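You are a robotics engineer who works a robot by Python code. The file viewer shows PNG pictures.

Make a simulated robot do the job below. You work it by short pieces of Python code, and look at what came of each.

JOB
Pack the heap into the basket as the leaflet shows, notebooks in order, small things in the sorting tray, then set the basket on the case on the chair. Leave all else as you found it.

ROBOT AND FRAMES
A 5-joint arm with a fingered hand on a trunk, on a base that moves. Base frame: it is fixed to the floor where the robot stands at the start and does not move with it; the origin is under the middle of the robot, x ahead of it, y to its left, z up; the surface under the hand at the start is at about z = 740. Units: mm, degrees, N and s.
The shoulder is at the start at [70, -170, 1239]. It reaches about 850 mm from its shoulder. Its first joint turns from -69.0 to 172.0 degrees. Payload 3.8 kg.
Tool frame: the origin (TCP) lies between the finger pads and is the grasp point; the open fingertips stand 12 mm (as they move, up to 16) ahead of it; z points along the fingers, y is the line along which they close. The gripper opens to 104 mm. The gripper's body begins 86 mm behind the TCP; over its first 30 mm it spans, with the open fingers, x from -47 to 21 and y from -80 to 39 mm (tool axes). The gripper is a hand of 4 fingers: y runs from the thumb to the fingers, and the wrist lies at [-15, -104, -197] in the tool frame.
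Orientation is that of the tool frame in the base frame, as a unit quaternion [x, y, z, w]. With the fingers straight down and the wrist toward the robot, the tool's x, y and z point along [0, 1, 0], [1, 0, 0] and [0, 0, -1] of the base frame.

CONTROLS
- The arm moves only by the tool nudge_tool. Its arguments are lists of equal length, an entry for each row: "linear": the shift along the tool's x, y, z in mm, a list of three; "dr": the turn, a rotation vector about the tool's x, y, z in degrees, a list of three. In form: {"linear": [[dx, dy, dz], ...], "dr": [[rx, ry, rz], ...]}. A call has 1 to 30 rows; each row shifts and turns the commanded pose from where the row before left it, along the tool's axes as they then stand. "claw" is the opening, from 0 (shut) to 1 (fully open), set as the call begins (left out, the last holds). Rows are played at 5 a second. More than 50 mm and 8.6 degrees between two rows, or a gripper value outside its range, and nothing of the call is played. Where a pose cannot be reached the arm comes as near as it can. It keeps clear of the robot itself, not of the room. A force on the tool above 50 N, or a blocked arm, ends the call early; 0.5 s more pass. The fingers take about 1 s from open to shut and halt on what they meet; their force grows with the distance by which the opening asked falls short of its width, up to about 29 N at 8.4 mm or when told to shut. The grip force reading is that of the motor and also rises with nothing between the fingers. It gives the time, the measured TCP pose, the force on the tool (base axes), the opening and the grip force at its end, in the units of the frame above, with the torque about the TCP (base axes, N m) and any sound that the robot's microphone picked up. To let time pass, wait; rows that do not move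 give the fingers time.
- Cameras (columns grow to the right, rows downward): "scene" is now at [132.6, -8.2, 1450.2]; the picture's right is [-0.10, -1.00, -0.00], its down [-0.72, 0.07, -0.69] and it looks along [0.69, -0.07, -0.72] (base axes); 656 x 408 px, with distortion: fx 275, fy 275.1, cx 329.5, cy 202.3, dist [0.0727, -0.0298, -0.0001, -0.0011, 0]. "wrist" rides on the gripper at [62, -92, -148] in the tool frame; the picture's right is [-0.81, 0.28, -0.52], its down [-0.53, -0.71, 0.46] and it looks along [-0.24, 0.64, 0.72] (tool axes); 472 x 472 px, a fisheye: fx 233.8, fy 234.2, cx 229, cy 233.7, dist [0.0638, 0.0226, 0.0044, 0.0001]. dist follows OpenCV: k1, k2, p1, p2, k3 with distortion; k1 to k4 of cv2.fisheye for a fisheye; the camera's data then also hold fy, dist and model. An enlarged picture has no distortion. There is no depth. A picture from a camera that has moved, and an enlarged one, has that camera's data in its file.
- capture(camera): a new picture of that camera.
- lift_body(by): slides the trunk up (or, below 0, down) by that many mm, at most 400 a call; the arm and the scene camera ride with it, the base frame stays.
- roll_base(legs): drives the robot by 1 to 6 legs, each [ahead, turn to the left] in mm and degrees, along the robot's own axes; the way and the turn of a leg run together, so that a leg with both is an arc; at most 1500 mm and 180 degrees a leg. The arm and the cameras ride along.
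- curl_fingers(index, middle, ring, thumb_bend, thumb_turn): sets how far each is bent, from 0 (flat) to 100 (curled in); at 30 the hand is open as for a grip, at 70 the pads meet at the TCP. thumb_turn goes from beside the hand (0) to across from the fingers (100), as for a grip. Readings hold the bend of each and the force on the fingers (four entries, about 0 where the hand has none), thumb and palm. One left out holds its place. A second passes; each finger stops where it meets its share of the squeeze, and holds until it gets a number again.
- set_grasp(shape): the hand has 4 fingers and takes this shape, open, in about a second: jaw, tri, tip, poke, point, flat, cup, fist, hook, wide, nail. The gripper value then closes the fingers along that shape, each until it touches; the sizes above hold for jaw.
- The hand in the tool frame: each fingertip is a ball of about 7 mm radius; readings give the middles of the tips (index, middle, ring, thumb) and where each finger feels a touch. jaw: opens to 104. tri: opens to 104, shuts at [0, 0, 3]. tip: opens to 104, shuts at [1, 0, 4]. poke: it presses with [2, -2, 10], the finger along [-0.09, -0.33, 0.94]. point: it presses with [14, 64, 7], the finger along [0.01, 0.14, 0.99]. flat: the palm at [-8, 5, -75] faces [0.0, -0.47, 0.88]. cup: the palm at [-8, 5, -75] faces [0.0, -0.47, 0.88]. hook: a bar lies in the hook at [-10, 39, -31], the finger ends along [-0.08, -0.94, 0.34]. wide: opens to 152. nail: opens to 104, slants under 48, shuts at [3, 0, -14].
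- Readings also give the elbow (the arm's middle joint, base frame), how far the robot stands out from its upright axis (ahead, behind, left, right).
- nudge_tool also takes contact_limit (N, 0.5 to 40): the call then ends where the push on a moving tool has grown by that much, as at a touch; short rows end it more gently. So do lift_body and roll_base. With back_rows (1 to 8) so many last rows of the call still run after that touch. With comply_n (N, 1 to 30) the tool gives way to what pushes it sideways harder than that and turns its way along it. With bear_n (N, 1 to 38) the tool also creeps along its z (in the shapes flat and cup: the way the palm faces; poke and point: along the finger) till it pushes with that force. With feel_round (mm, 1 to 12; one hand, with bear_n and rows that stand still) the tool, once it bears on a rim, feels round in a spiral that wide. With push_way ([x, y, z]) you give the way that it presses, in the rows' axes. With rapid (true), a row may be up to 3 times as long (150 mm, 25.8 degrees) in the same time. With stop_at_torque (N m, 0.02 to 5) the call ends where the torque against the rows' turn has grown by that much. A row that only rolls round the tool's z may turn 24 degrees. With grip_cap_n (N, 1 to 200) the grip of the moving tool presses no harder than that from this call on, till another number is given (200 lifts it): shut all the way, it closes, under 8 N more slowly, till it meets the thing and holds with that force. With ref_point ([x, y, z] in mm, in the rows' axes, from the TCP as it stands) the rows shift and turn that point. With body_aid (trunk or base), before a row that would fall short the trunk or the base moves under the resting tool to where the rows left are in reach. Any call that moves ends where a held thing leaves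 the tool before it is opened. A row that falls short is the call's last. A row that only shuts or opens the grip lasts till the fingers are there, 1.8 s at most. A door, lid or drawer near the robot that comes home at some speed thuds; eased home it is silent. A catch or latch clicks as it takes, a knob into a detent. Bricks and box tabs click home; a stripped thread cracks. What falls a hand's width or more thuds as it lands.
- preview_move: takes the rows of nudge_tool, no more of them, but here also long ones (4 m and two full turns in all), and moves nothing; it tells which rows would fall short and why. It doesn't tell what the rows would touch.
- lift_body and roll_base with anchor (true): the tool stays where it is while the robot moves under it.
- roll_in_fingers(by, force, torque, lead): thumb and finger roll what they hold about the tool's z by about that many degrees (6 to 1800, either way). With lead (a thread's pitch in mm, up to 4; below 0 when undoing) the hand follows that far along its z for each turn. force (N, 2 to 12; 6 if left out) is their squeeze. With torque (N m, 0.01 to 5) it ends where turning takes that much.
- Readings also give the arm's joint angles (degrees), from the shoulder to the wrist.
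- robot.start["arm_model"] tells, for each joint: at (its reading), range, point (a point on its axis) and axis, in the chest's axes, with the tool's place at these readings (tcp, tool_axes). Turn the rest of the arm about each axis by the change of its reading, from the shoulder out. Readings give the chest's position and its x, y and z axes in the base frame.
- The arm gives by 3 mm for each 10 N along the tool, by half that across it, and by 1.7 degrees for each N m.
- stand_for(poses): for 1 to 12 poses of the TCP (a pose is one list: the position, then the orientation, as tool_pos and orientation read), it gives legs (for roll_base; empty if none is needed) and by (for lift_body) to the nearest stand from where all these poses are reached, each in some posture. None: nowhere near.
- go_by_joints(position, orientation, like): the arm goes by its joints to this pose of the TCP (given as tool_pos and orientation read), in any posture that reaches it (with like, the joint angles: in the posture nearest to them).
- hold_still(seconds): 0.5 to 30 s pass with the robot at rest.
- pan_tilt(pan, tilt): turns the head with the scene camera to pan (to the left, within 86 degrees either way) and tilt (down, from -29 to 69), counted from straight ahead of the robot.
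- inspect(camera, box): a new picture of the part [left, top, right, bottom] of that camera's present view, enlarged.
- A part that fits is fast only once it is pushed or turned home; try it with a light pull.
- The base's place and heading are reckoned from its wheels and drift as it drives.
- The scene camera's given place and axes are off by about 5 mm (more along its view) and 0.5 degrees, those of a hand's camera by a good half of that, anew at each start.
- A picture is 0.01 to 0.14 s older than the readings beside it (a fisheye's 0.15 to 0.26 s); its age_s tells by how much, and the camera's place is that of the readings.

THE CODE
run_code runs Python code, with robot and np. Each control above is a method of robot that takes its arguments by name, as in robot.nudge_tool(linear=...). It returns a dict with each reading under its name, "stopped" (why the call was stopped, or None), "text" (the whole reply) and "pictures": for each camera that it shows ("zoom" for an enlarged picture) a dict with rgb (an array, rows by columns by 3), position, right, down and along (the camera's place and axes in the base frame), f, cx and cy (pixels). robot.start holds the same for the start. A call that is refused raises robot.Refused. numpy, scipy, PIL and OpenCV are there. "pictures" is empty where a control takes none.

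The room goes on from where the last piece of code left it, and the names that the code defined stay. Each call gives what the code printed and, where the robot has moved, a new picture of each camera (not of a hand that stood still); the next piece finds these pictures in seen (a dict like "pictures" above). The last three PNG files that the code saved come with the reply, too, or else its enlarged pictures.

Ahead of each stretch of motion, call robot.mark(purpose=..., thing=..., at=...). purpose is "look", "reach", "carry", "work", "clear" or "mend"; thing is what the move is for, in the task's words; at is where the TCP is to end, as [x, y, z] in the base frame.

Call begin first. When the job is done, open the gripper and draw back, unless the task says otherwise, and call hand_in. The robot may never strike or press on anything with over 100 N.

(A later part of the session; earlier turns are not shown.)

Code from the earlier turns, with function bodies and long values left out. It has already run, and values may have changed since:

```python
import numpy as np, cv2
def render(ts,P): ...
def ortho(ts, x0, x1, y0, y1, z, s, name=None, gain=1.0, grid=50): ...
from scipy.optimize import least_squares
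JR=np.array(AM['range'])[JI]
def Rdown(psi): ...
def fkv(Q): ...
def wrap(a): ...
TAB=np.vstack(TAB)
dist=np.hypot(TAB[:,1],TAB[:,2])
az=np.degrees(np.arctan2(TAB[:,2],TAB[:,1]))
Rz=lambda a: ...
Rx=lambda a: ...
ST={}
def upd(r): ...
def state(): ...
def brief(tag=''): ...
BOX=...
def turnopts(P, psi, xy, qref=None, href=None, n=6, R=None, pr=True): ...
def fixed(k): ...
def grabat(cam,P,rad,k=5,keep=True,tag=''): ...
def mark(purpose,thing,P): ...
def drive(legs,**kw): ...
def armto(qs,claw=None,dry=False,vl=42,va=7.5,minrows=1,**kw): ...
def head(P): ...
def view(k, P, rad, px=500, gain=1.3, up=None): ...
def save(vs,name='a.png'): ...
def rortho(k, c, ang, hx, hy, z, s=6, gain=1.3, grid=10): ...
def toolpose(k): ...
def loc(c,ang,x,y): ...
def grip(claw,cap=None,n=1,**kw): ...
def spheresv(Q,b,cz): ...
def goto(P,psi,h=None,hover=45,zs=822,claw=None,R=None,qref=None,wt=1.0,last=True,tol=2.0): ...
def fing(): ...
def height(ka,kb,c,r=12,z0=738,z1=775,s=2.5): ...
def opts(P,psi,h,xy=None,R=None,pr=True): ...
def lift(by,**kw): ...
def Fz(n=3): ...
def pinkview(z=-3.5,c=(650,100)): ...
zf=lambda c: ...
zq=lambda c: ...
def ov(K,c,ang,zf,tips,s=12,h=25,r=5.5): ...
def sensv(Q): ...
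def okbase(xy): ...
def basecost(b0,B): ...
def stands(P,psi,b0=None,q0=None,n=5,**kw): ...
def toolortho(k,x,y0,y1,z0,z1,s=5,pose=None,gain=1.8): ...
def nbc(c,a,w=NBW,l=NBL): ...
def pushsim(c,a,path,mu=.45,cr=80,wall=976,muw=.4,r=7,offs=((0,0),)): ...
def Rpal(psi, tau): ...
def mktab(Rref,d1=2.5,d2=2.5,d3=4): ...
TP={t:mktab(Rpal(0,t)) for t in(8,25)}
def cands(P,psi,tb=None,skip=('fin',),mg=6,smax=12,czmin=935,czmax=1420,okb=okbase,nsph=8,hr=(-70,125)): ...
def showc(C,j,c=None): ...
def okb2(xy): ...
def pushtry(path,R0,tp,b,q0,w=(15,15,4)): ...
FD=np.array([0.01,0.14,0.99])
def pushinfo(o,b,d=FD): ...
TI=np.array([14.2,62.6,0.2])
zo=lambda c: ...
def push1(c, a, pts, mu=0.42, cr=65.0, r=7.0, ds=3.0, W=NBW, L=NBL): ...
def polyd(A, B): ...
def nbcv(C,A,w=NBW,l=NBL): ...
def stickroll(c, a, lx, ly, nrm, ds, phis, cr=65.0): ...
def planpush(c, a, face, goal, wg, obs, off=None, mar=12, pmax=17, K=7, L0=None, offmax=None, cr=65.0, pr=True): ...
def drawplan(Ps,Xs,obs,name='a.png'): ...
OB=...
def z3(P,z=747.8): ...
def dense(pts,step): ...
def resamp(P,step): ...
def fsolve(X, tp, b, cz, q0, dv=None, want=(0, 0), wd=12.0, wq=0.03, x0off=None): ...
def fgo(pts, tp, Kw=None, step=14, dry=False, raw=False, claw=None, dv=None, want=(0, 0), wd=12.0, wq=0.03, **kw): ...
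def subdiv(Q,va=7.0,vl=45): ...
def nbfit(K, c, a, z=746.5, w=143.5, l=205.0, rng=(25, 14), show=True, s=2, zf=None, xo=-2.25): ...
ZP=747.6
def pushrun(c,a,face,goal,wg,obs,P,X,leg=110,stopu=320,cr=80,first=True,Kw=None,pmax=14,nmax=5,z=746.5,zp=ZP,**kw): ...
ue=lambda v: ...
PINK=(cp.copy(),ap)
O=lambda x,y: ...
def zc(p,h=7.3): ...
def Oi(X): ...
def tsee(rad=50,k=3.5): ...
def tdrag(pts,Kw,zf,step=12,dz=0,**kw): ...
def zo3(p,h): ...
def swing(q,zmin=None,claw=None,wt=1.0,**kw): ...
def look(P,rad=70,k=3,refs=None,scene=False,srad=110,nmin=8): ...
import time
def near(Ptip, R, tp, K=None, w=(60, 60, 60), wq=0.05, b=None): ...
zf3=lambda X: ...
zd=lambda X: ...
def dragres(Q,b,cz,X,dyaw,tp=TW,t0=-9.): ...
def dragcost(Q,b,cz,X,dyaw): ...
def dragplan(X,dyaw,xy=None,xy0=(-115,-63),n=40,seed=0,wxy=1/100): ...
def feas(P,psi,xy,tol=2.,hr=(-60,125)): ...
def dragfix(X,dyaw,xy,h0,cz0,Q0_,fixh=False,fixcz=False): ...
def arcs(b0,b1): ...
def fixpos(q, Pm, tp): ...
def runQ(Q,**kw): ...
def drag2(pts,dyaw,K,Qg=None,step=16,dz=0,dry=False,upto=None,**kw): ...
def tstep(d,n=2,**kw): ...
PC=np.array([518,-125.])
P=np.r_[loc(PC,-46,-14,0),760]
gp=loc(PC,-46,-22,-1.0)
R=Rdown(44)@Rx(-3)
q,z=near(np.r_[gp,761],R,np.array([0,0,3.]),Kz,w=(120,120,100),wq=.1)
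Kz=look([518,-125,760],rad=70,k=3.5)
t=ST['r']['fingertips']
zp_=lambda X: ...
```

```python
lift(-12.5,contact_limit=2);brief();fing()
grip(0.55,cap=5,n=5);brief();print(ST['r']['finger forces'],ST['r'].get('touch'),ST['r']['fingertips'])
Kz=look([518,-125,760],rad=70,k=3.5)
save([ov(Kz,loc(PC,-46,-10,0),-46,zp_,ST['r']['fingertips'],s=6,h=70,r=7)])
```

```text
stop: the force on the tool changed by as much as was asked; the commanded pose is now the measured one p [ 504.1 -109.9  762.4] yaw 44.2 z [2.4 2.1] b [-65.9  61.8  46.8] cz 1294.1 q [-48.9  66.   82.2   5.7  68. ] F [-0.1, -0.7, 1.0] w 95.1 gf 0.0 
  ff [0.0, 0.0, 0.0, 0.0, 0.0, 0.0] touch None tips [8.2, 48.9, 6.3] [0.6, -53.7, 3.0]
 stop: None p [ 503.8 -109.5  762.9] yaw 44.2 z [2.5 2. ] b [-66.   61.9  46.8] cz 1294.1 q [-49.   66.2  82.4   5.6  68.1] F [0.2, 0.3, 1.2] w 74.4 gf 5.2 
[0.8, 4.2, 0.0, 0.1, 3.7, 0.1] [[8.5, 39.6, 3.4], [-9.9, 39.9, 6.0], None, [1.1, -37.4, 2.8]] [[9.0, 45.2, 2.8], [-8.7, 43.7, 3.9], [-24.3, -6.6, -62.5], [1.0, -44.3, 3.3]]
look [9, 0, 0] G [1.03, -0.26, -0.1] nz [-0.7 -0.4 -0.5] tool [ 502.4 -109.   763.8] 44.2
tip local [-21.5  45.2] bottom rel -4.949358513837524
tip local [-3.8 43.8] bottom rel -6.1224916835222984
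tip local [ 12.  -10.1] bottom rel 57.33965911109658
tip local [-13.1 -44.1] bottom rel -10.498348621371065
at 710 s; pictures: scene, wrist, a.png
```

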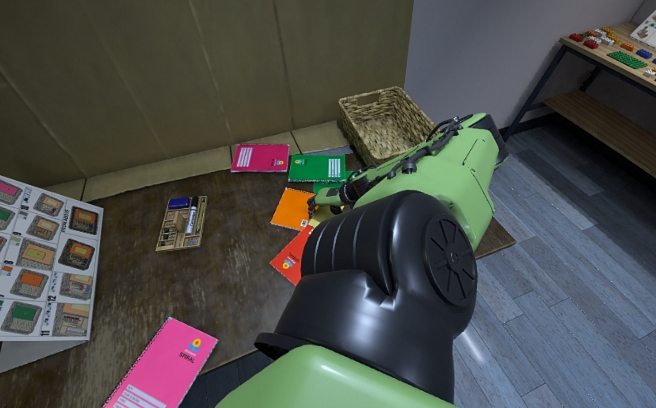

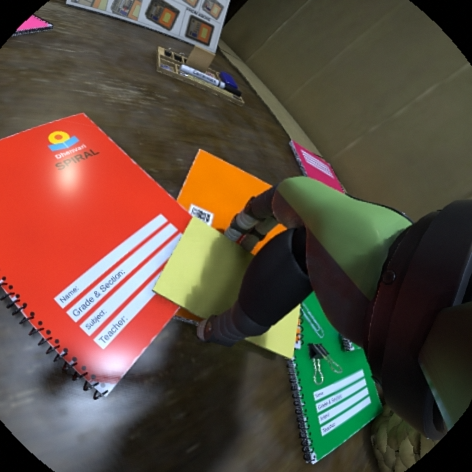

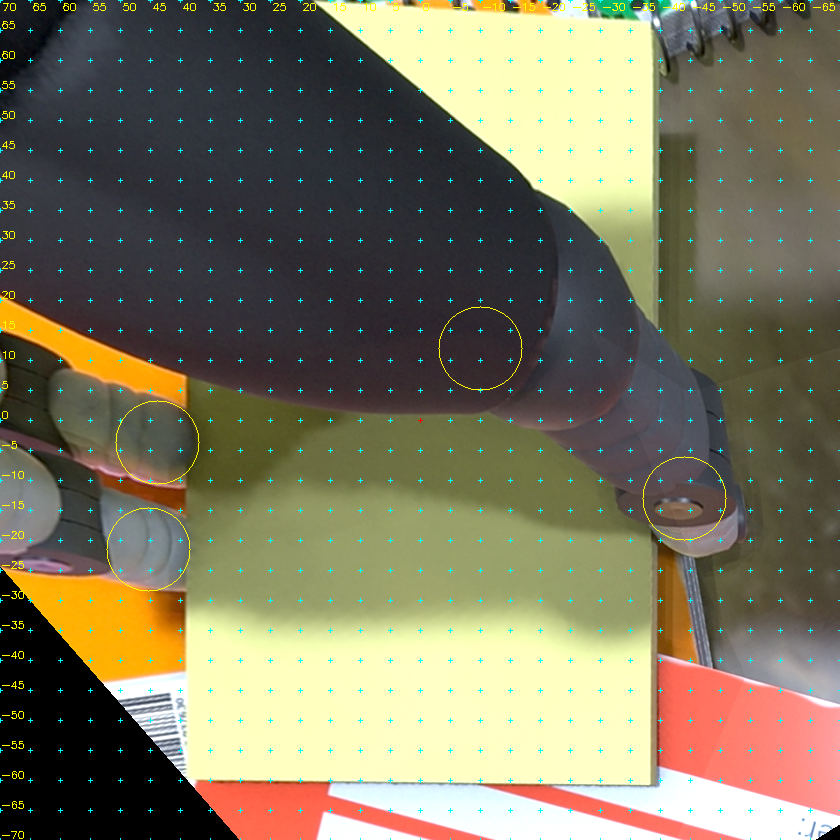

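```python
mark('carry','yellow pad',[310,-600,745])
lift(30,contact_limit=10);brief();print(ST['r']['finger forces'],ST['r'].get('touch'))
s=state();Kh=grabat('wrist',s['p'],75,3,keep=False);pt,Rt=toolpose(Kh)
def toolplane(k,z,hx=80,hy=60,s=4,gain=1.1):
    pt,Rt=toolpose(k);u,v=np.meshgrid(np.arange(int(2*hy*s)),np.arange(int(2*hx*s)))
    P=np.dstack([v/s-hx,hy-u/s,np.full(u.shape,float(z))])@Rt.T+pt;im=(255*np.clip(render(fixed(k),P)/255.*gain,0,1)**0.7).astype(np.uint8).copy()
    for x in range(-int(hx//20)*20,int(hx)+1,20):
        cv2.putText(im,'%d'%x,(1,int((x+hx)*s)-2),0,0.35,(255,0,0),1)
        for y in range(-int(hy//20)*20,int(hy)+1,20): cv2.drawMarker(im,(int((hy-y)*s),int((x+hx)*s)),(0,160,255),cv2.MARKER_CROSS,6,1)
    for y in range(-int(hy//20)*20,int(hy)+1,20): cv2.putText(im,'%d'%y,(int((hy-y)*s)+2,10),0,0.35,(255,0,0),1)
    return im
save([toolplane(Kh,3,100,60),cv2.resize(view(Kh,pt,110,800,1.1)['rgb'],(800,800))])
for u in (290,320):
  for psi in (0,): print(u,psi);turnopts([u,-585,745],psi,state()['b'][:2],n=3,href=25,qref=s['q'])
```

```text
stop: None p [ 502.7 -110.4  793.2] yaw 44.2 z [2.3 2.2] b [-64.2  62.6  46.9] cz 1322.2 q [-49.1  66.3  82.4   5.6  68.3] F [0.8, 0.3, -0.7] w 72.7 gf 5.3 
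[0.8, 2.9, 0.0, 0.1, 3.7, 0.0] [[8.8, 38.7, 3.5], [-9.5, 37.7, 3.2], None, [1.5, -37.4, 3.6]]
290 0
  c1.2 h22 [-49.  65.  32.  43.  82.] cz1226 mg17 [ 5. 14.] (148, 'desk', 7)
  c1.2 h17 [-51.  70.  42.  38.  84.] cz1216 mg15 [ 5. 13.] (148, 'desk', 7)
  c1.3 h26 [-47.  61.  23.  49.  81.] cz1227 mg19 [ 5. 16.] (148, 'desk', 7)
320 0
  c1.2 h22 [-50.  68.  34.  42.  86.] cz1207 mg16 [ 5. 15.] (145, 'desk', 7)
  c1.3 h17 [-51.  74.  42.  37.  87.] cz1197 mg15 [ 5. 13.] (145, 'desk', 7)
  c1.4 h27 [-48.  64.  23.  49.  85.] cz1209 mg18 [ 6. 18.] (145, 'desk', 7)
at 712 s; pictures: scene, wrist, a.png
```

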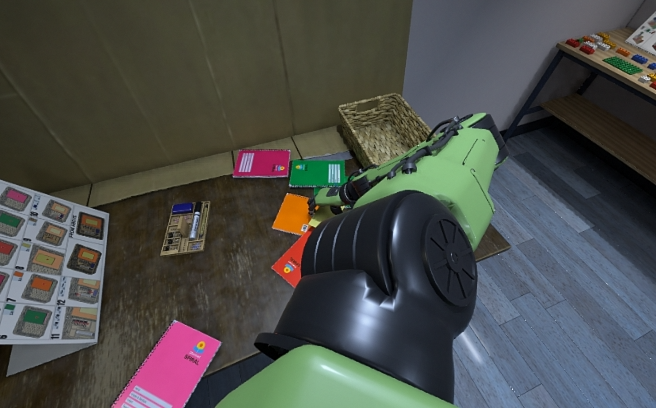

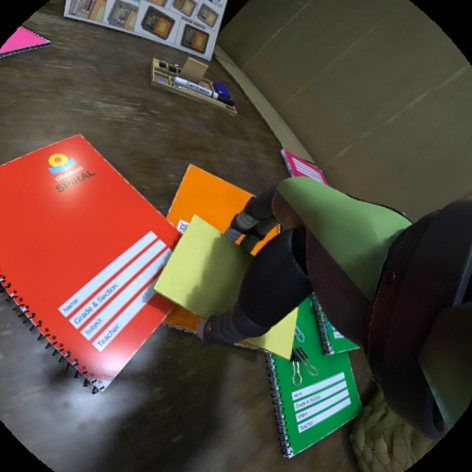

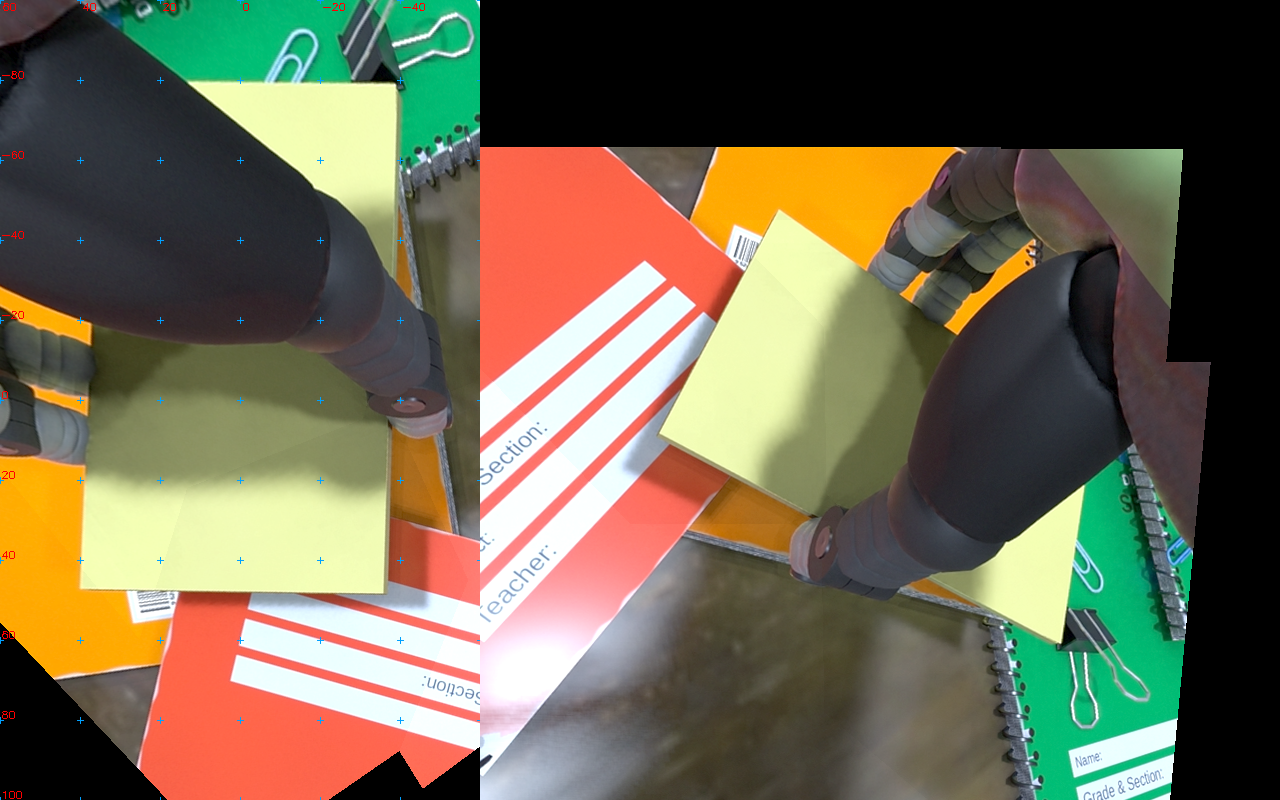

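```python
P=np.array([305,-583,749.5]);R=Rdown(0)@Rx(-1)
goto(P,0,h=22,hover=35,zs=790,R=R,qref=[-50,68,34,42,86])
print(ST['r']['finger forces'])
head([330,-560,740]);Kw,Ks=look([330,-560,740],rad=150,k=2,scene=True,srad=220)
pt,Rt=toolpose(Kw);print('pad centre',pt+Rt@[-15.6,.5,3.3])
save([rortho(Kw,(280,-600),0,110,90,739.5,s=4,grid=20),rortho(Ks,(280,-600),0,110,90,739.5,s=4,grid=20)])
```

```text
rows 8 z 793..851 tilt max 3 clear (54, 'desk', 11)
goto stop: None p [ 304.6 -583.9  783.6] yaw 0.3 z [1.1 0.1] b [-66.5  62.3  21.3] cz 1257.3 q [-48.3  66.7  34.   42.1  82.9] F [-0.7, -0.4, -0.2] w 72.5 gf 4.9 
[0.7, 3.1, 0.1, 0.0, 3.8, 0.1]
look [185, 258, 269, 208, 0, 0] G [-0.22, 0.23, 0.41] nz [-0.6  0.2  0.8] tool [ 309.1 -581.1  783.9] 0.8
pad centre [ 309.8 -596.7  780.6]
at 718 s; pictures: scene, wrist, a.png
```

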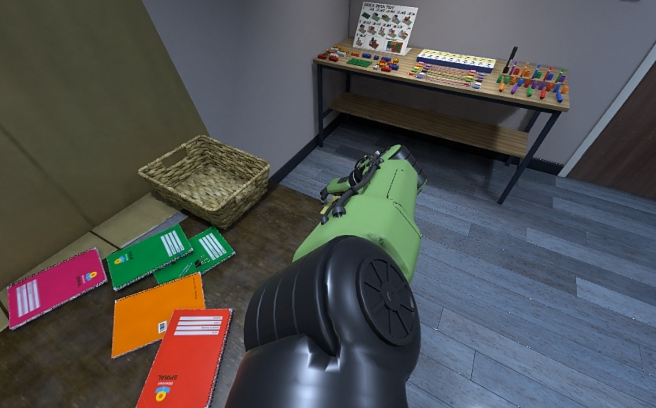

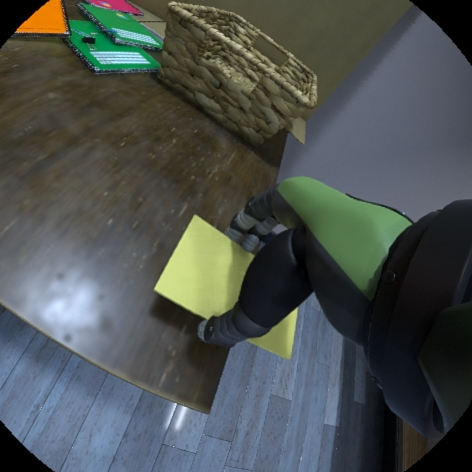

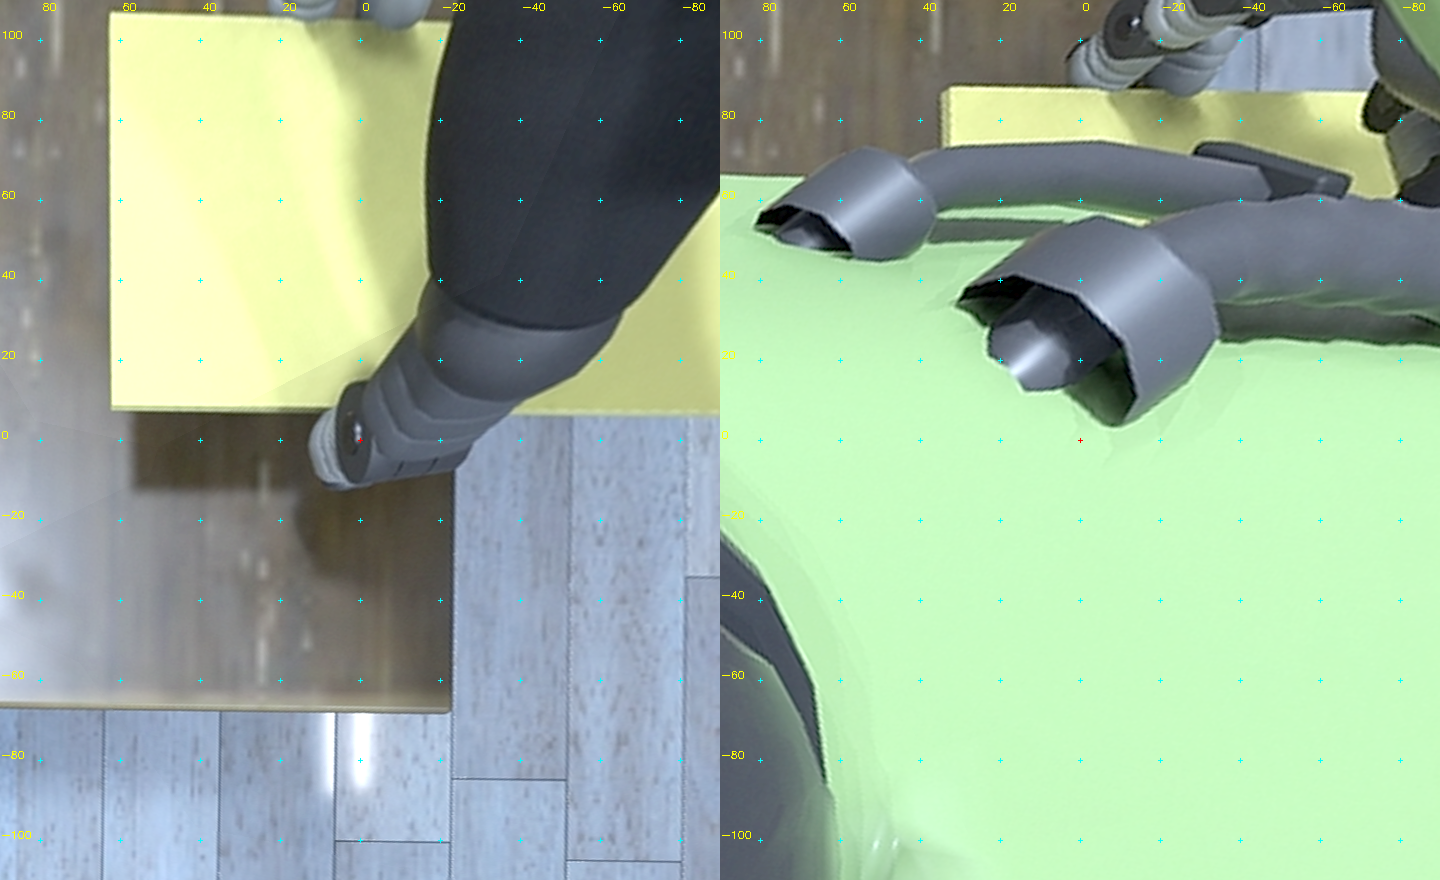

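```python
q,z=near(np.array([309,-603.5,745]),Rdown(0.5)@Rx(-.5),np.array([-15.6,.5,3.3]),Kw,w=(120,120,100),wq=.1);assert z>760
armto(q,minrows=2);s=state()
lift(749-s['p'][2],contact_limit=2);brief();print(ST['r']['finger forces'],ST['r'].get('touch'))
grip(0.9,cap=200,n=3);brief()
mark('clear','yellow pad',state()['p']+[0,0,60])
lift(62)
Kpad=look([320,-600,740],rad=110,k=2.4)
save([rortho(Kpad,(300,-600),0,90,90,741.5,s=4,grid=20)])
```

```text
near q [-49.   67.5  33.   43.1  84. ] dq [-0.7  0.8 -1.1  1.   1.1] tip [ 309.  -603.5  788.8] rot err [-0. -0.  0.] yaw 0.5
rows 2 z 784..792 tilt max 1 clear (46, 'desk', 11)
 stop: the force on the tool changed by as much as was asked; the commanded pose is now the measured one p [ 310.2 -588.5  750.8] yaw 0.4 z [0.5 0.1] b [-66.4  62.   21.8] cz 1215.8 q [-49.2  67.8  32.8  43.4  84.5] F [0.2, 0.6, 0.3] w 73.7 gf 4.9 
[0.9, 3.0, 0.0, 0.0, 4.4, 0.1] [[9.9, 38.6, 4.4], [-9.7, 38.9, 2.6], None, [0.9, -39.0, 5.0]]
 stop: None p [ 309.5 -588.   752.3] yaw 0.4 z [0.5 0.1] b [-67.   62.   21.8] cz 1215.1 q [-49.2  67.7  32.9  43.3  84.4] F [-0.7, 0.3, 0.7] w 93.8 gf 0.0 
look [9, 64, 0] G [-0.5, -0.1, 0.43] nz [-0.1 -0.2  0.8] tool [ 308.4 -587.7  813.7] 0.4
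at 725 s; pictures: scene, wrist, a.png
```

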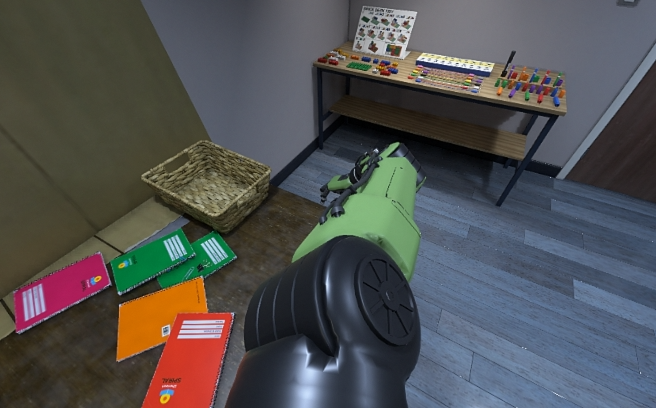

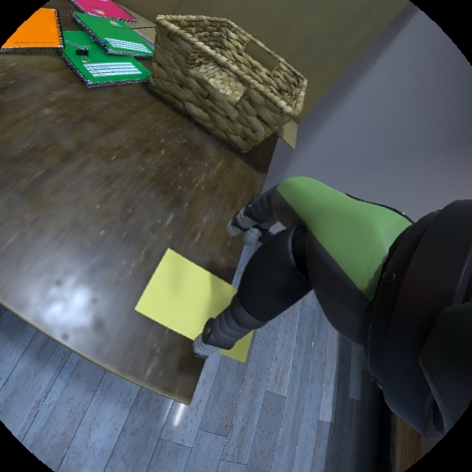

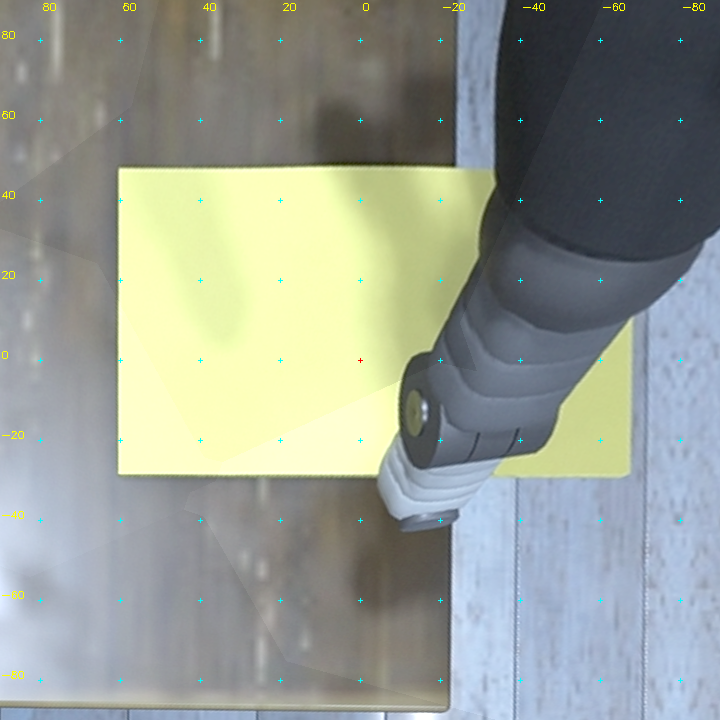

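```python
head([620,-80,745]);Kh=grabat('scene',[620,-80,745],330,4,tag='s')
save([ortho(fixed(Kh),280,1000,-400,200,748,1.6,gain=1.3)])
for v in (350,100,-100,-330):
  for psi in (-20,0,25,46,70):
    print('v',v,'psi',psi);stands([200,v,743],psi,b0=[46,-170,93],q0=[-58,42,10,36,-50],n=2,tb=TP[8],okb=okb2,smax=1e9,hr=(-120,180))
```

```text
v 350 psi -20
   c10.2 b [  47 -163  139] q [ 17  28  38 -95 -39] cz1314 mg20 s14/17 cl173
   c12.3 b [ -45 -278  138] q [ 30  42  30 -97 -56] cz1187 mg18 s5/20 cl173
v 350 psi 0
   c8.8 b [  46 -169  144] q [  0  30  62 -97 -45] cz1308 mg18 s11/21 cl180
   c10.3 b [ -24 -108  139] q [-13  30  78 -99 -44] cz1302 mg16 s10/27 cl177
v 350 psi 25
   c7.2 b [  44 -168  151] q [-23  35  86 -92 -48] cz1288 mg23 s8/22 cl165
   c8.5 b [ -31 -105  141] q [ -36   40  110 -101  -48] cz1220 mg14 s6/21 cl151
v 350 psi 46
   c6.3 b [  47 -174  145] q [-36  48 118 -99 -58] cz1172 mg16 s4/20 cl126
   c8.4 b [  45 -172  166] q [-48  40  94 -77 -37] cz1287 mg18 s9/32 cl151
v 350 psi 70
   c9.2 b [  44 -173  133] q [-40  62 138 -93 -73] cz1083 mg6 s7/17 cl97
   c11.1 b [ -36 -266  129] q [-30  55 106 -63 -87] cz1174 mg36 s5/24 cl109
v 100 psi -20
   c12.2 b [-142 -465  133] q [ 24  40  18 -78 -56] cz1268 mg16 s6/16 cl173
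   c12.5 b [-149 -469  126] q [ 20  40  46 -98 -59] cz1205 mg17 s5/22 cl173
v 100 psi 0
   c12.1 b [-138 -530  137] q [ 17  42  26 -71 -66] cz1265 mg24 s5/14 cl187
   c12.3 b [-142 -488  130] q [  7  40  54 -86 -64] cz1247 mg29 s5/17 cl187
v 100 psi 25
   c11.9 b [-140 -590  132] q [  7  45  54 -71 -83] cz1216 mg44 s5/19 cl178
   c12.0 b [-144 -489  132] q [-13  42  70 -73 -69] cz1272 mg42 s5/21 cl178
v 100 psi 46
   c11.6 b [-140 -526  128] q [-18  48  82 -64 -83] cz1231 mg48 s5/24 cl151
   c11.8 b [-132 -436  117] q [-23  50 114 -85 -86] cz1140 mg30 s6/22 cl117
v 100 psi 70
   c11.7 b [-139 -486  116] q [ -26   50   98  -50 -102] cz1200 mg40 s7/32 cl109
   c11.9 b [-133 -399  106] q [ -30   52  122  -64 -105] cz1131 mg22 s7/25 cl103
v -100 psi -20
   c11.8 b [ 19 385 -21] q [ -46   50  110  -19 -131] cz1214 mg20 s6/13 cl173
   c12.3 b [-142 -665  133] q [ 24  40  18 -78 -56] cz1268 mg16 s6/16 cl173
v -100 psi 0
   c10.8 b [ 31 322  -6] q [ -50   38   86   11 -147] cz1309 mg16 s5/23 cl187
   c10.8 b [  6 388   2] q [ -43   38   62   25 -141] cz1345 mg23 s5/25 cl187
v -100 psi 25
   c10.3 b [  6 376  22] q [ -48   35   34   60 -147] cz1319 mg18 s6/21 cl178
   c10.8 b [  9 300  18] q [ -53   32   58   41 -153] cz1338 mg13 s6/24 cl178
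v -100 psi 46
   c11.4 b [  4 388  36] q [ -56   35   14   88 -153] cz1219 mg10 s6/16 cl151
   c11.5 b [-88 338  41] q [ -50   35   22   75 -149] cz1277 mg16 s6/18 cl151
v -100 psi 70
   c11.6 b [-124 -686  118] q [-28  52 102 -53 -98] cz1187 mg38 s6/30 cl109
   c11.9 b [ 35 236 -38] q [ -50  132  118   38 -138] cz1000 mg14 s5/16 cl109
v -330 psi -20
   c9.9 b [  7 355   8] q [ -28   45   18   44 -118] cz1302 mg16 s4/18 cl173
   c10.1 b [ 30 319  -1] q [ -33   45   42   29 -123] cz1319 mg33 s4/21 cl173
v -330 psi 0
   c9.6 b [ 32 267  12] q [ -36   40   18   59 -132] cz1311 mg16 s5/18 cl187
   c9.7 b [ 30 197   5] q [ -40   38   46   38 -139] cz1349 mg26 s6/23 cl187
v -330 psi 25
   c9.1 b [ 34 168  22] q [ -48   35   26   68 -147] cz1301 mg18 s6/19 cl178
   c9.6 b [ 34 262  17] q [ -50   48   18   80 -138] cz1208 mg16 s4/22 cl178
v -330 psi 46
   c10.8 b [ 25 204 -35] q [ -50  118   86   56 -127] cz999 mg16 s6/16 cl151
   c10.9 b [ 36  96 -40] q [ -50  120  110   34 -129] cz1024 mg16 s5/13 cl151
v -330 psi 70
   c10.8 b [-244 -409   64] q [ -50   40  102   -5 -145] cz1266 mg16 s6/20 cl109
   c10.8 b [ 42 -33 -38] q [ -50  132  126   30 -138] cz1002 mg14 s5/17 cl109
at 727 s; pictures: scene, wrist, a.png
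```

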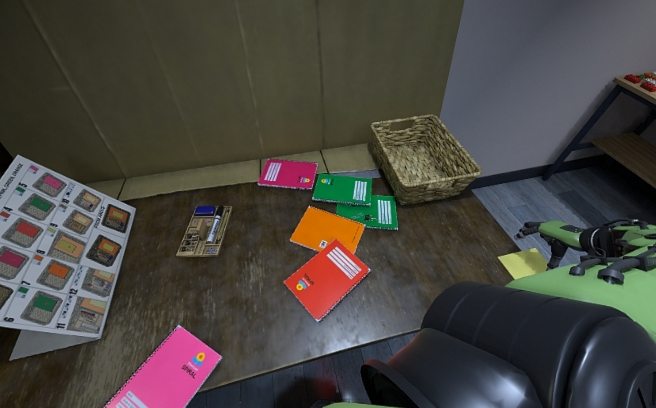

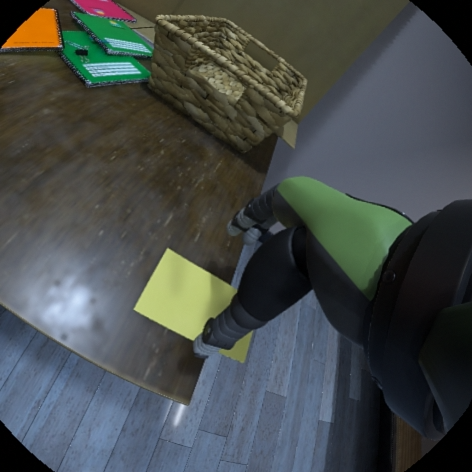

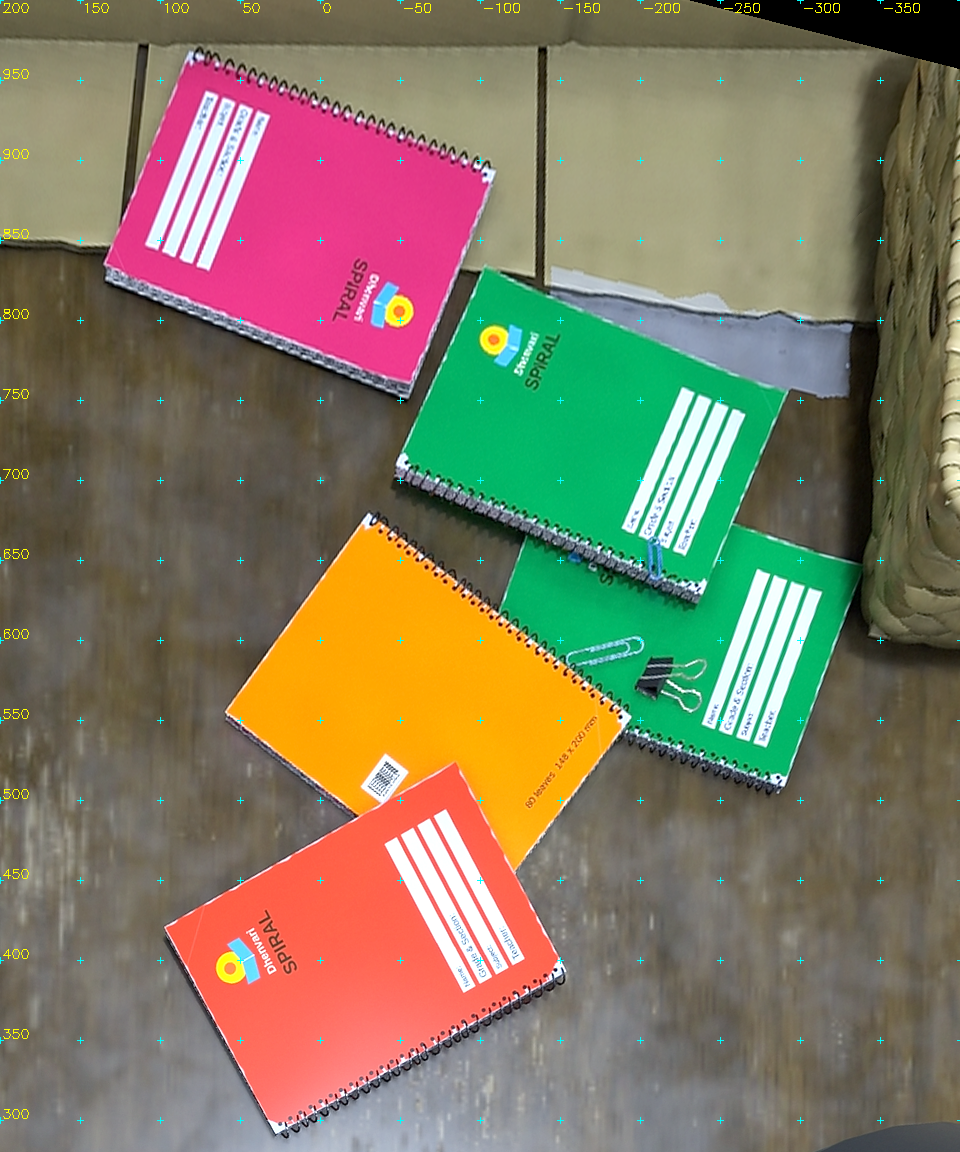

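```python
NB={}
for nm,c,a,z in [('red',(412,-33),-151,752),('orange',(555,-66),-38,752),('crim',(860,14),-22,751),('gA',(718,-168),156,756),('gB',(613,-222),160,747)]:
    NB[nm]=nbfit(Kh,np.array(c,float),a,z=z,show=False)
print(FD,TI,ZP)
OB['pink']=nbc(PINK[0],PINK[1])
for k in NB: OB[k]=nbc(*NB[k])
c,a=NB['red']
Pp,Xp,off=planpush(c,a,180,np.array([350,80,-315.]),np.array([.15,.15,1]),[OB['pink']],L0=2.2,cr=80,offmax=82)
print(np.round(Pp[::4]).tolist());print(np.round(Xp[::4]).tolist())
```

```text
nbfit [403.6 -27.9] -151.3 score 0.57
nbfit [551.  -65.6] -36.2 score 0.46
nbfit [861.8  12.7] -21.7 score 0.84
nbfit [ 727.5 -168.7] 156.7 score 0.45
nbfit [ 610.  -217.2] 160.7 score 0.43
[0.  0.1 1. ] [14.2 62.6  0.2] 747.6
cost 1.8 off -82.0 end [ 347.   82. -315.] phi [ 13.  13.  12.   9.   1.  -8. -12. -13.] clear [59]
[[514.0, -61.0], [478.0, -108.0], [428.0, -140.0], [370.0, -153.0], [313.0, -146.0], [265.0, -121.0], [231.0, -83.0], [214.0, -41.0], [210.0, 2.0], [216.0, 44.0], [231.0, 83.0]]
[[404.0, -28.0, -151.0], [385.0, -40.0, -171.0], [363.0, -45.0, -190.0], [341.0, -42.0, -210.0], [321.0, -31.0, -229.0], [307.0, -13.0, -246.0], [302.0, 8.0, -262.0], [305.0, 30.0, -277.0], [315.0, 51.0, -290.0], [329.0, 68.0, -302.0], [347.0, 82.0, -315.0]]
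at 727 s; pictures: none, as the robot has not moved
```

```python
print(ST['r']['stands out'])
FDn=FD/np.linalg.norm(FD);LOW=np.array([[0,30,-20],[-30,35,-20],[20,30,-22],[-10,-50,-60]],float)
def pres(Q,b,cz):
    p,R,Pj=fkv(Q);C=Rz(b[2]);o=np.array([b[0],b[1],cz]);Rw=C@R;pw=p@C.T+o
    return pw+Rw@TI,np.degrees(np.arcsin((Rw@FDn)[:,:2])),np.degrees(np.unwrap(np.arctan2(Rw[:,1,1],Rw[:,0,1]))),np.stack([pw+Rw@l for l in LOW],1)[...,2].min(1),Pj,p
def pcost(Q,b,cz,X):
    W,inc,yaw,low,Pj,p=pres(Q,b,cz);rw=np.minimum(np.hypot(Pj[:,3,0],Pj[:,3,1]),np.hypot(p[:,0],p[:,1]))
    S,r,_,_=spheresv(Q,b,cz);S=S[:,:5];r=r[:5];o=[]
    for k in('basket','leaf','leaf2','wall','desk'):
        lo,hi=BOX[k];d=np.linalg.norm(np.maximum(np.maximum(np.array(lo)-S,S-np.array(hi)),0),axis=2)-r;o.append(np.maximum(0,35-d).ravel()/6)
    return np.concatenate([(W-X).ravel()*2,inc.ravel()/9,np.maximum(0,X[:,2]+12-low)/2,np.maximum(0,12-np.minimum(Q-JR[:,0],JR[:,1]-Q)).ravel()/3,np.diff(Q,axis=0).ravel()/30,np.maximum(0,340-rw)/12]+o)
def pushstand(X,xy0=None,wxy=1/60,n=14,seed=0,h0=None,wh=1/60,q0=None,nshow=3,hr=(-70,160),init=None):
    rng=np.random.default_rng(seed);N=len(X);out=[];s=state();x_=np.array(s['b'][:2] if xy0 is None else xy0,float);h0=s['b'][2] if h0 is None else h0;q0=s['q'] if q0 is None else q0
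    d=X[N//2,:2]-x_;D=np.hypot(*d);A=np.degrees(np.arctan2(d[1],d[0]));it=0
    while len(out)<(n if init is None else 1) and it<300:
        it+=1
        if init is None:
            idx=np.where((abs(dist-min(D,850)-rng.uniform(-60,30))<10)&(TAB[:,9]>12))[0]
            if not len(idx): continue
            i=rng.choice(idx);h=wrap(A-az[i])
            if not hr[0]<h<hr[1]: continue
            x0=np.r_[x_,h,X[N//2,2]-TAB[i,3],np.tile(TAB[i,4:9],N)]
        else: x0=np.r_[x_,h0,init[0],np.array(init[1]).ravel()]
        def f(x):
            return np.r_[pcost(x[4:].reshape(N,5),x[:3],x[3],X),(x[:2]-x_)*wxy,max(0,x[0]-46),max(0,440-np.hypot(x[0]-300,x[1]+550)),max(0,x[3]-1420)/5,(x[2]-h0)*wh,(x[4:9]-q0)/90]
        sp=None
        r=least_squares(f,x0,max_nfev=25,x_scale=np.r_[5,5,1,5,np.ones(N*5)]);out.append((r.cost,r.x))
    out.sort(key=lambda o:o[0]);res=[]
    for c,x in out:
        if any(abs(x[4:]-y['Q'].ravel()).max()<15 for y in res): continue
        Q=x[4:].reshape(N,5);res.append(dict(b=x[:3],cz=x[3],Q=Q));W,inc,yaw,low,Pj,p=pres(Q,x[:3],x[3])
        print('c%.1f b'%c,np.round(x[:3]),'cz%.0f'%x[3],'q0',np.round(Q[0]),'q1',np.round(Q[-1]),'yaw',np.round(yaw).astype(int),'inc',np.round(np.hypot(*inc.T)).astype(int),'r',round(np.hypot(p[:,0],p[:,1]).min()),'err %.1f'%abs(W-X).max())
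        if len(res)>=nshow: break
    return res
XR=np.array([[514,-61,758],[428,-140,750],[313,-146,747.6],[231,-83,747.6],[210,2,747.6],[231,83,747.6],[420,5,747.6],[330,95,747.6]])
t0=time.time();rr=pushstand(XR);print(time.time()-t0)
```

```text
[272.0, 272.0, 309.0, 797.0]
c4.2 b [-129.   72.   66.] cz1421 q0 [-34.  42.  43.  10.  72.] q1 [-43.  32.  82. -12.  50.] yaw [24 32 50 62 64 58 40 45] inc [6 2 2 5 5 6 5 3] r 342 err 0.1
c4.6 b [-153.   75.   61.] cz1421 q0 [-28.  42.  50.  -6.  78.] q1 [-37.  30.  85. -24.  55.] yaw [ 8 17 36 51 52 48 26 30] inc [8 2 4 3 2 5 6 2] r 356 err 0.0
c5.4 b [-170.   72.   58.] cz1421 q0 [-21.  40.  52. -19.  81.] q1 [-32.  28.  85. -31.  55.] yaw [-4  4 22 39 44 42 18 23] inc [9 3 4 4 1 4 6 2] r 367 err 0.1
16.83941888809204
at 727 s; pictures: none, as the robot has not moved
```

```python
rr0=pushstand(XR,wxy=1,h0=60,init=(rr[0]['cz'],rr[0]['Q']))
c,a=NB['orange']
for face,goal in [(90,[256,-370,-10]),(90,[256,-330,-25]),(0,[256,-100,20])]:
    Po,Xo,off=planpush(c,a,face,np.array(goal,float),np.array([.3,.05,.3]),[],cr=80)
    print(np.round(Po[::8]).tolist(),np.round(Xo[::8]).tolist())
```

```text
c7.8 b [-67.  62.  89.] cz1421 q0 [-41.  33.  14.  40.  68.] q1 [-54.  30.  63.  24.  33.] yaw [ 45  52  73  87 100 101  84  87] inc [ 4 10  7  4 13 13  7  5] r 325 err 0.0
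cost 3.0 off -1.6 end [ 256. -372.  -11.] phi [  9.   7.   3.  -3.  -8. -11. -13. -13.] clear []
[[617.0, 22.0], [585.0, -65.0], [524.0, -126.0], [441.0, -162.0], [354.0, -203.0], [278.0, -264.0]] [[551.0, -66.0, -36.0], [502.0, -136.0, -48.0], [437.0, -192.0, -52.0], [366.0, -241.0, -43.0], [302.0, -299.0, -28.0], [256.0, -372.0, -11.0]]
cost 2.4 off -5.8 end [ 256. -331.  -25.] phi [  7.   5.   1.  -3.  -7. -10. -12. -12.] clear []
[[620.0, 19.0], [588.0, -60.0], [531.0, -117.0], [459.0, -154.0], [381.0, -189.0], [308.0, -235.0]] [[551.0, -66.0, -36.0], [503.0, -130.0, -47.0], [442.0, -181.0, -52.0], [375.0, -225.0, -47.0], [311.0, -273.0, -37.0], [256.0, -331.0, -25.0]]
cost 1.8 off 30.7 end [256. -92.  21.] phi [-1.  1.  4.  8. 10. 11. 12. 12.] clear []
[[634.0, -89.0], [582.0, -35.0], [516.0, -7.0], [449.0, -3.0], [384.0, -14.0], [321.0, -35.0]] [[551.0, -66.0, -36.0], [495.0, -37.0, -19.0], [433.0, -30.0, -6.0], [371.0, -39.0, 4.0], [311.0, -61.0, 13.0], [256.0, -92.0, 21.0]]
at 727 s; pictures: none, as the robot has not moved
```

```python
rr1=pushstand(XR,xy0=(-118,14),wxy=1,h0=68,init=(rr[0]['cz'],rr[0]['Q']))[0]
s=state();d=rr1['b'][:2]-s['b'][:2];print(np.degrees(np.arctan2(-d[1],-d[0])),np.hypot(*d),s['b'])
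legs=arcs(s['b'],rr1['b'])
```

```text
c3.6 b [-118.   14.   77.] cz1422 q0 [-38.  41.  37.  20.  69.] q1 [-46.  33.  80.  -7.  49.] yaw [38 47 65 75 78 69 54 58] inc [4 2 2 7 7 6 5 3] r 337 err 0.0
42.9758697663747 69.86293734281557 [-66.9  61.6  21.8]
arcs [-51.4  26.7 -20.8  28.2] [ 0. -0. -0.]
at 727 s; pictures: none, as the robot has not moved
```

```python
mark('reach','red notebook',[470,-105,758])
lift(1422+28-state()['cz']);upd(robot.set_grasp(shape='point'));drive([[-51.4,26.7],[-20.8,28.2]]);brief()
s=state();XR[0]=[521,-56,758.5]
rr1=pushstand(XR,wxy=3,wh=30,init=(rr1['cz'],rr1['Q']))[0]
swing(rr1['Q'][0],zmin=780);brief()
head([420,-30,745]);Kw,Ks=look([440,-40,750],rad=170,k=1.7,scene=True,srad=250);fing()
pt,Rt=toolpose(Kw);print('finger',pt+Rt@TI)
save([rortho(Kw,(430,-40),0,150,150,754,s=2.8,grid=25)])
```

```text
stop: None p [630.  -42.4 984.3] yaw 55.8 z [0.5 0.3] b [-119.1   13.9   77.4] cz 1450.5 q [-49.1  67.6  33.1  42.9  84.2] F [-0.3, 0.0, 0.1] w 96.1 gf 0.0 
c3.6 b [-119.   14.   77.] cz1422 q0 [-37.  41.  35.  20.  70.] q1 [-46.  34.  79.  -6.  49.] yaw [37 47 65 75 78 70 55 59] inc [5 2 2 7 7 6 5 3] r 338 err 0.0
rows 8 z 792..986 tilt max 4 clear (53, 'desk', 12)
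 stop: None p [ 480.9 -105.   791.1] yaw 37.3 z [-1.8 -3.8] b [-119.6   14.    77.3] cz 1450.5 q [-37.   41.4  35.3  20.3  70.3] F [-0.3, 0.2, -0.1] w 96.1 gf 0.0 
Traceback (most recent call last):
  File "code196", line 7, in look
    if keys and sum((~MT[k_]['obj']).sum() for k_ in keys)>=nmin: BA(keys=keys,docal=False,free=free,pr=False)
                                                                  ~~^^^^^^^^^^^^^^^^^^^^^^^^^^^^^^^^^^^^^^^^^^
  File "code21", line 54, in BA
    for sc in (5,1.5,.6): s=least_squares(f,x,args=(sc,),x_scale='jac',max_nfev=15);x=s.x
                            ~~~~~~~~~~~~~^^^^^^^^^^^^^^^^^^^^^^^^^^^^^^^^^^^^^^^^^^
  File "code21", line 48, in f
    for e in rr(x):
             ~~^^^
  File "code21", line 45, in rr
    return [pres(M[k],cp[k[0]],cp[k[1]],zd) for k in keys]
            ~~~~^^^^^^^^^^^^^^^^^^^^^^^^^^^
TypeError: pres() takes 3 positional arguments but 4 were given
at 738 s; pictures: scene, wrist, 1741_zoom.png, 1742_zoom.png, 1743_zoom.png
```

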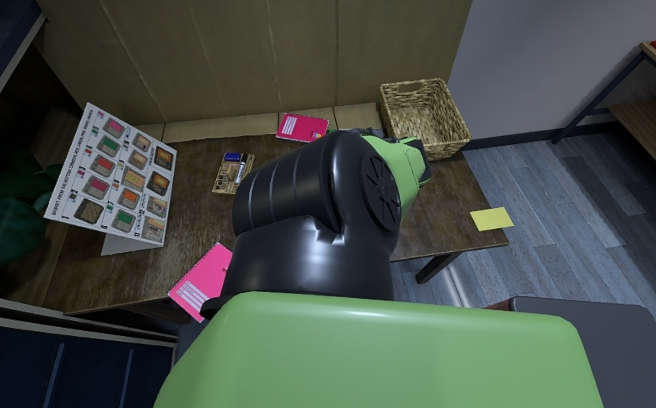

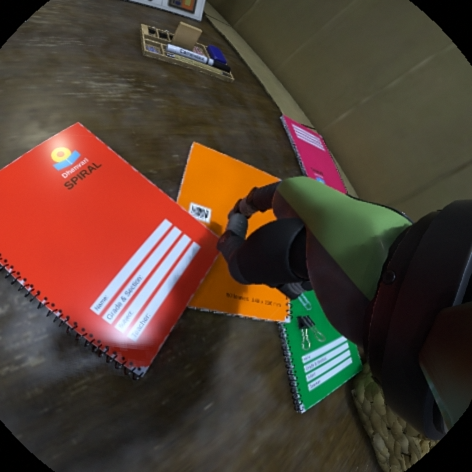

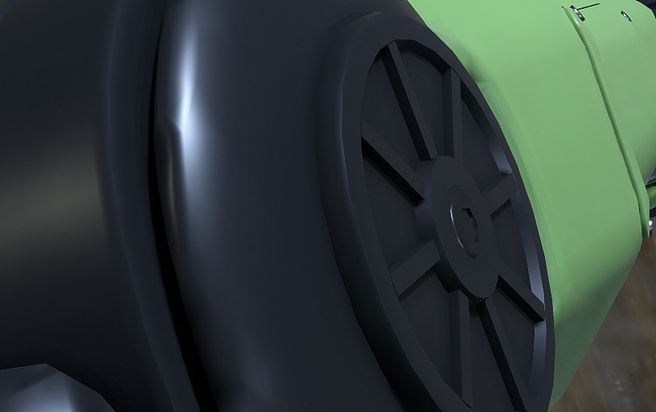

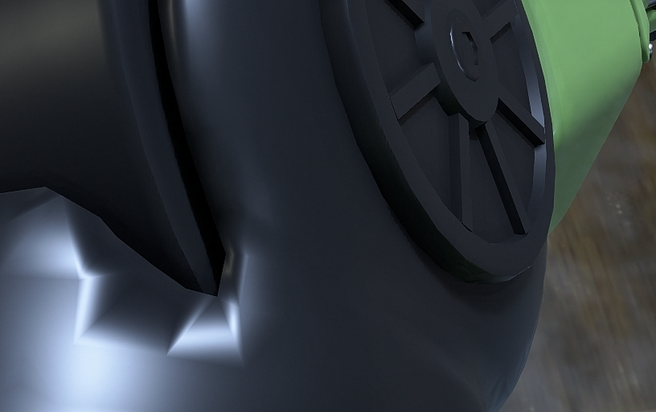

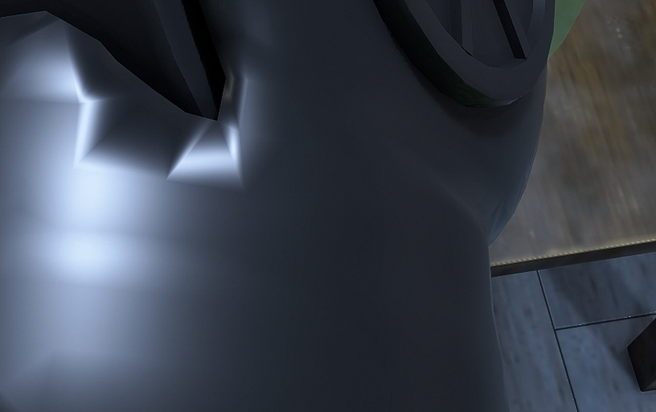

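```python
import linecache,re,ast
pres_f=pres
defs={}
for fn in sorted([k for k in linecache.cache if k.startswith('code')],key=lambda k:int(re.sub(r'\D','',k))):
    src=''.join(linecache.getlines(fn))
    try: tr=ast.parse(src)
    except Exception: continue
    for n in tr.body:
        if isinstance(n,ast.FunctionDef): defs.setdefault(n.name,[]).append((fn,ast.get_source_segment(src,n)))
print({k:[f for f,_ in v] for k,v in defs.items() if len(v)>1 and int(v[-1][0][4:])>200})
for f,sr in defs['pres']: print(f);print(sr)
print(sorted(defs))
```

```text
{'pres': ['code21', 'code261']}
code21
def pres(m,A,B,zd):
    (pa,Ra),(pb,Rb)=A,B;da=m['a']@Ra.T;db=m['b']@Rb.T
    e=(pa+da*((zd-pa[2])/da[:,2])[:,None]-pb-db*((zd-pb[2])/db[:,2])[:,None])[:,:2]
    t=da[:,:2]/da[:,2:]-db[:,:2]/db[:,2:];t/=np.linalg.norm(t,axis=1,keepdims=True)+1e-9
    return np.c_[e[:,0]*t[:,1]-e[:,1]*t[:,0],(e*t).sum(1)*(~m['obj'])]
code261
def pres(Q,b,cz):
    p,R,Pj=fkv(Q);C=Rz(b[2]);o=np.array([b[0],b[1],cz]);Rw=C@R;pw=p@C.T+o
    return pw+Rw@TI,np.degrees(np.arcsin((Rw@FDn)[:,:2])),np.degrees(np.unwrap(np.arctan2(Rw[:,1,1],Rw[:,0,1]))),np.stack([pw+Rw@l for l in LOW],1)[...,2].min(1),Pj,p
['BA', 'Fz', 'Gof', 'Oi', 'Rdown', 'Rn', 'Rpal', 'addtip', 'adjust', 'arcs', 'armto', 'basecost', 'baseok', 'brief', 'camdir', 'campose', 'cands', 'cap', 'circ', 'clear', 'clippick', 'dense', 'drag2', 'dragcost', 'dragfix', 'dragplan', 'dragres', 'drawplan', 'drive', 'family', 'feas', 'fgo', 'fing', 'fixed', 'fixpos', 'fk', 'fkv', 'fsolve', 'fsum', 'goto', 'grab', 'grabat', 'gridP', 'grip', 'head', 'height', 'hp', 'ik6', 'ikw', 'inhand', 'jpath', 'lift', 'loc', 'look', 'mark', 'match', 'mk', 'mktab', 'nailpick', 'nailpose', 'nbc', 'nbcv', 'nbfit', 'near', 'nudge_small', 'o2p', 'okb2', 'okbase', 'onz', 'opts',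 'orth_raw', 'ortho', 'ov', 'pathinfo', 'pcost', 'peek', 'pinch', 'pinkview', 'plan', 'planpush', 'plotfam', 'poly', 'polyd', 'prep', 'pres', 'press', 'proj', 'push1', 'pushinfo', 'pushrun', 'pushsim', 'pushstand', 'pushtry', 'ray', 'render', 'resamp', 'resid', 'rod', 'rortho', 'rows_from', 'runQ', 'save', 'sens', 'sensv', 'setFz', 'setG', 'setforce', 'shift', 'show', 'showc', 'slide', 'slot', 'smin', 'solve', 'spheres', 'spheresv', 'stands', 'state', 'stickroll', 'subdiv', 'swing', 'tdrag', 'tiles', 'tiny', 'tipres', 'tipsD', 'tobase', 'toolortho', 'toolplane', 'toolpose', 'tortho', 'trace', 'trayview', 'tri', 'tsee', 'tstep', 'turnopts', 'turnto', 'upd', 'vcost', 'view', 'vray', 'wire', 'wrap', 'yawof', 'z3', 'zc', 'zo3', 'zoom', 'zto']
at 738 s; pictures: none, as the robot has not moved
```

```python
exec(defs['pres'][0][1])
fpose=pres_f
exec(defs['pcost'][0][1].replace('pres(','fpose('));exec(defs['pushstand'][0][1].replace('pres(','fpose('))
Kw=look([440,-40,750],rad=170,k=1.7);fing()
pt,Rt=toolpose(Kw);print('finger',pt+Rt@TI)
for nm,p_ in [('red corner',(500,-75)),('red mid',(450,-90)),('orange',(545,-30))]: print(nm,height(Kw,Kh,p_,r=14))
save([rortho(Kw,(430,-40),0,150,150,756,s=2.8,grid=25)])
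```

```text
look [369, 22, 133] G [0.18, -1.11, -0.49] nz [-0.   0.1  0.5] tool [ 479.1 -114.9  791.9] 36.3
  ff [0.0, 0.0, 0.0, 0.0, 0.1, 0.0] touch None tips [14.1, 63.3, 0.4] [18.6, 30.8, -26.9]
finger [521.  -66.5 787.2]
red corner (764.6, 0.47)
red mid (750.5, 0.96)
orange (744.7, 0.34)
at 738 s; pictures: a.png
```

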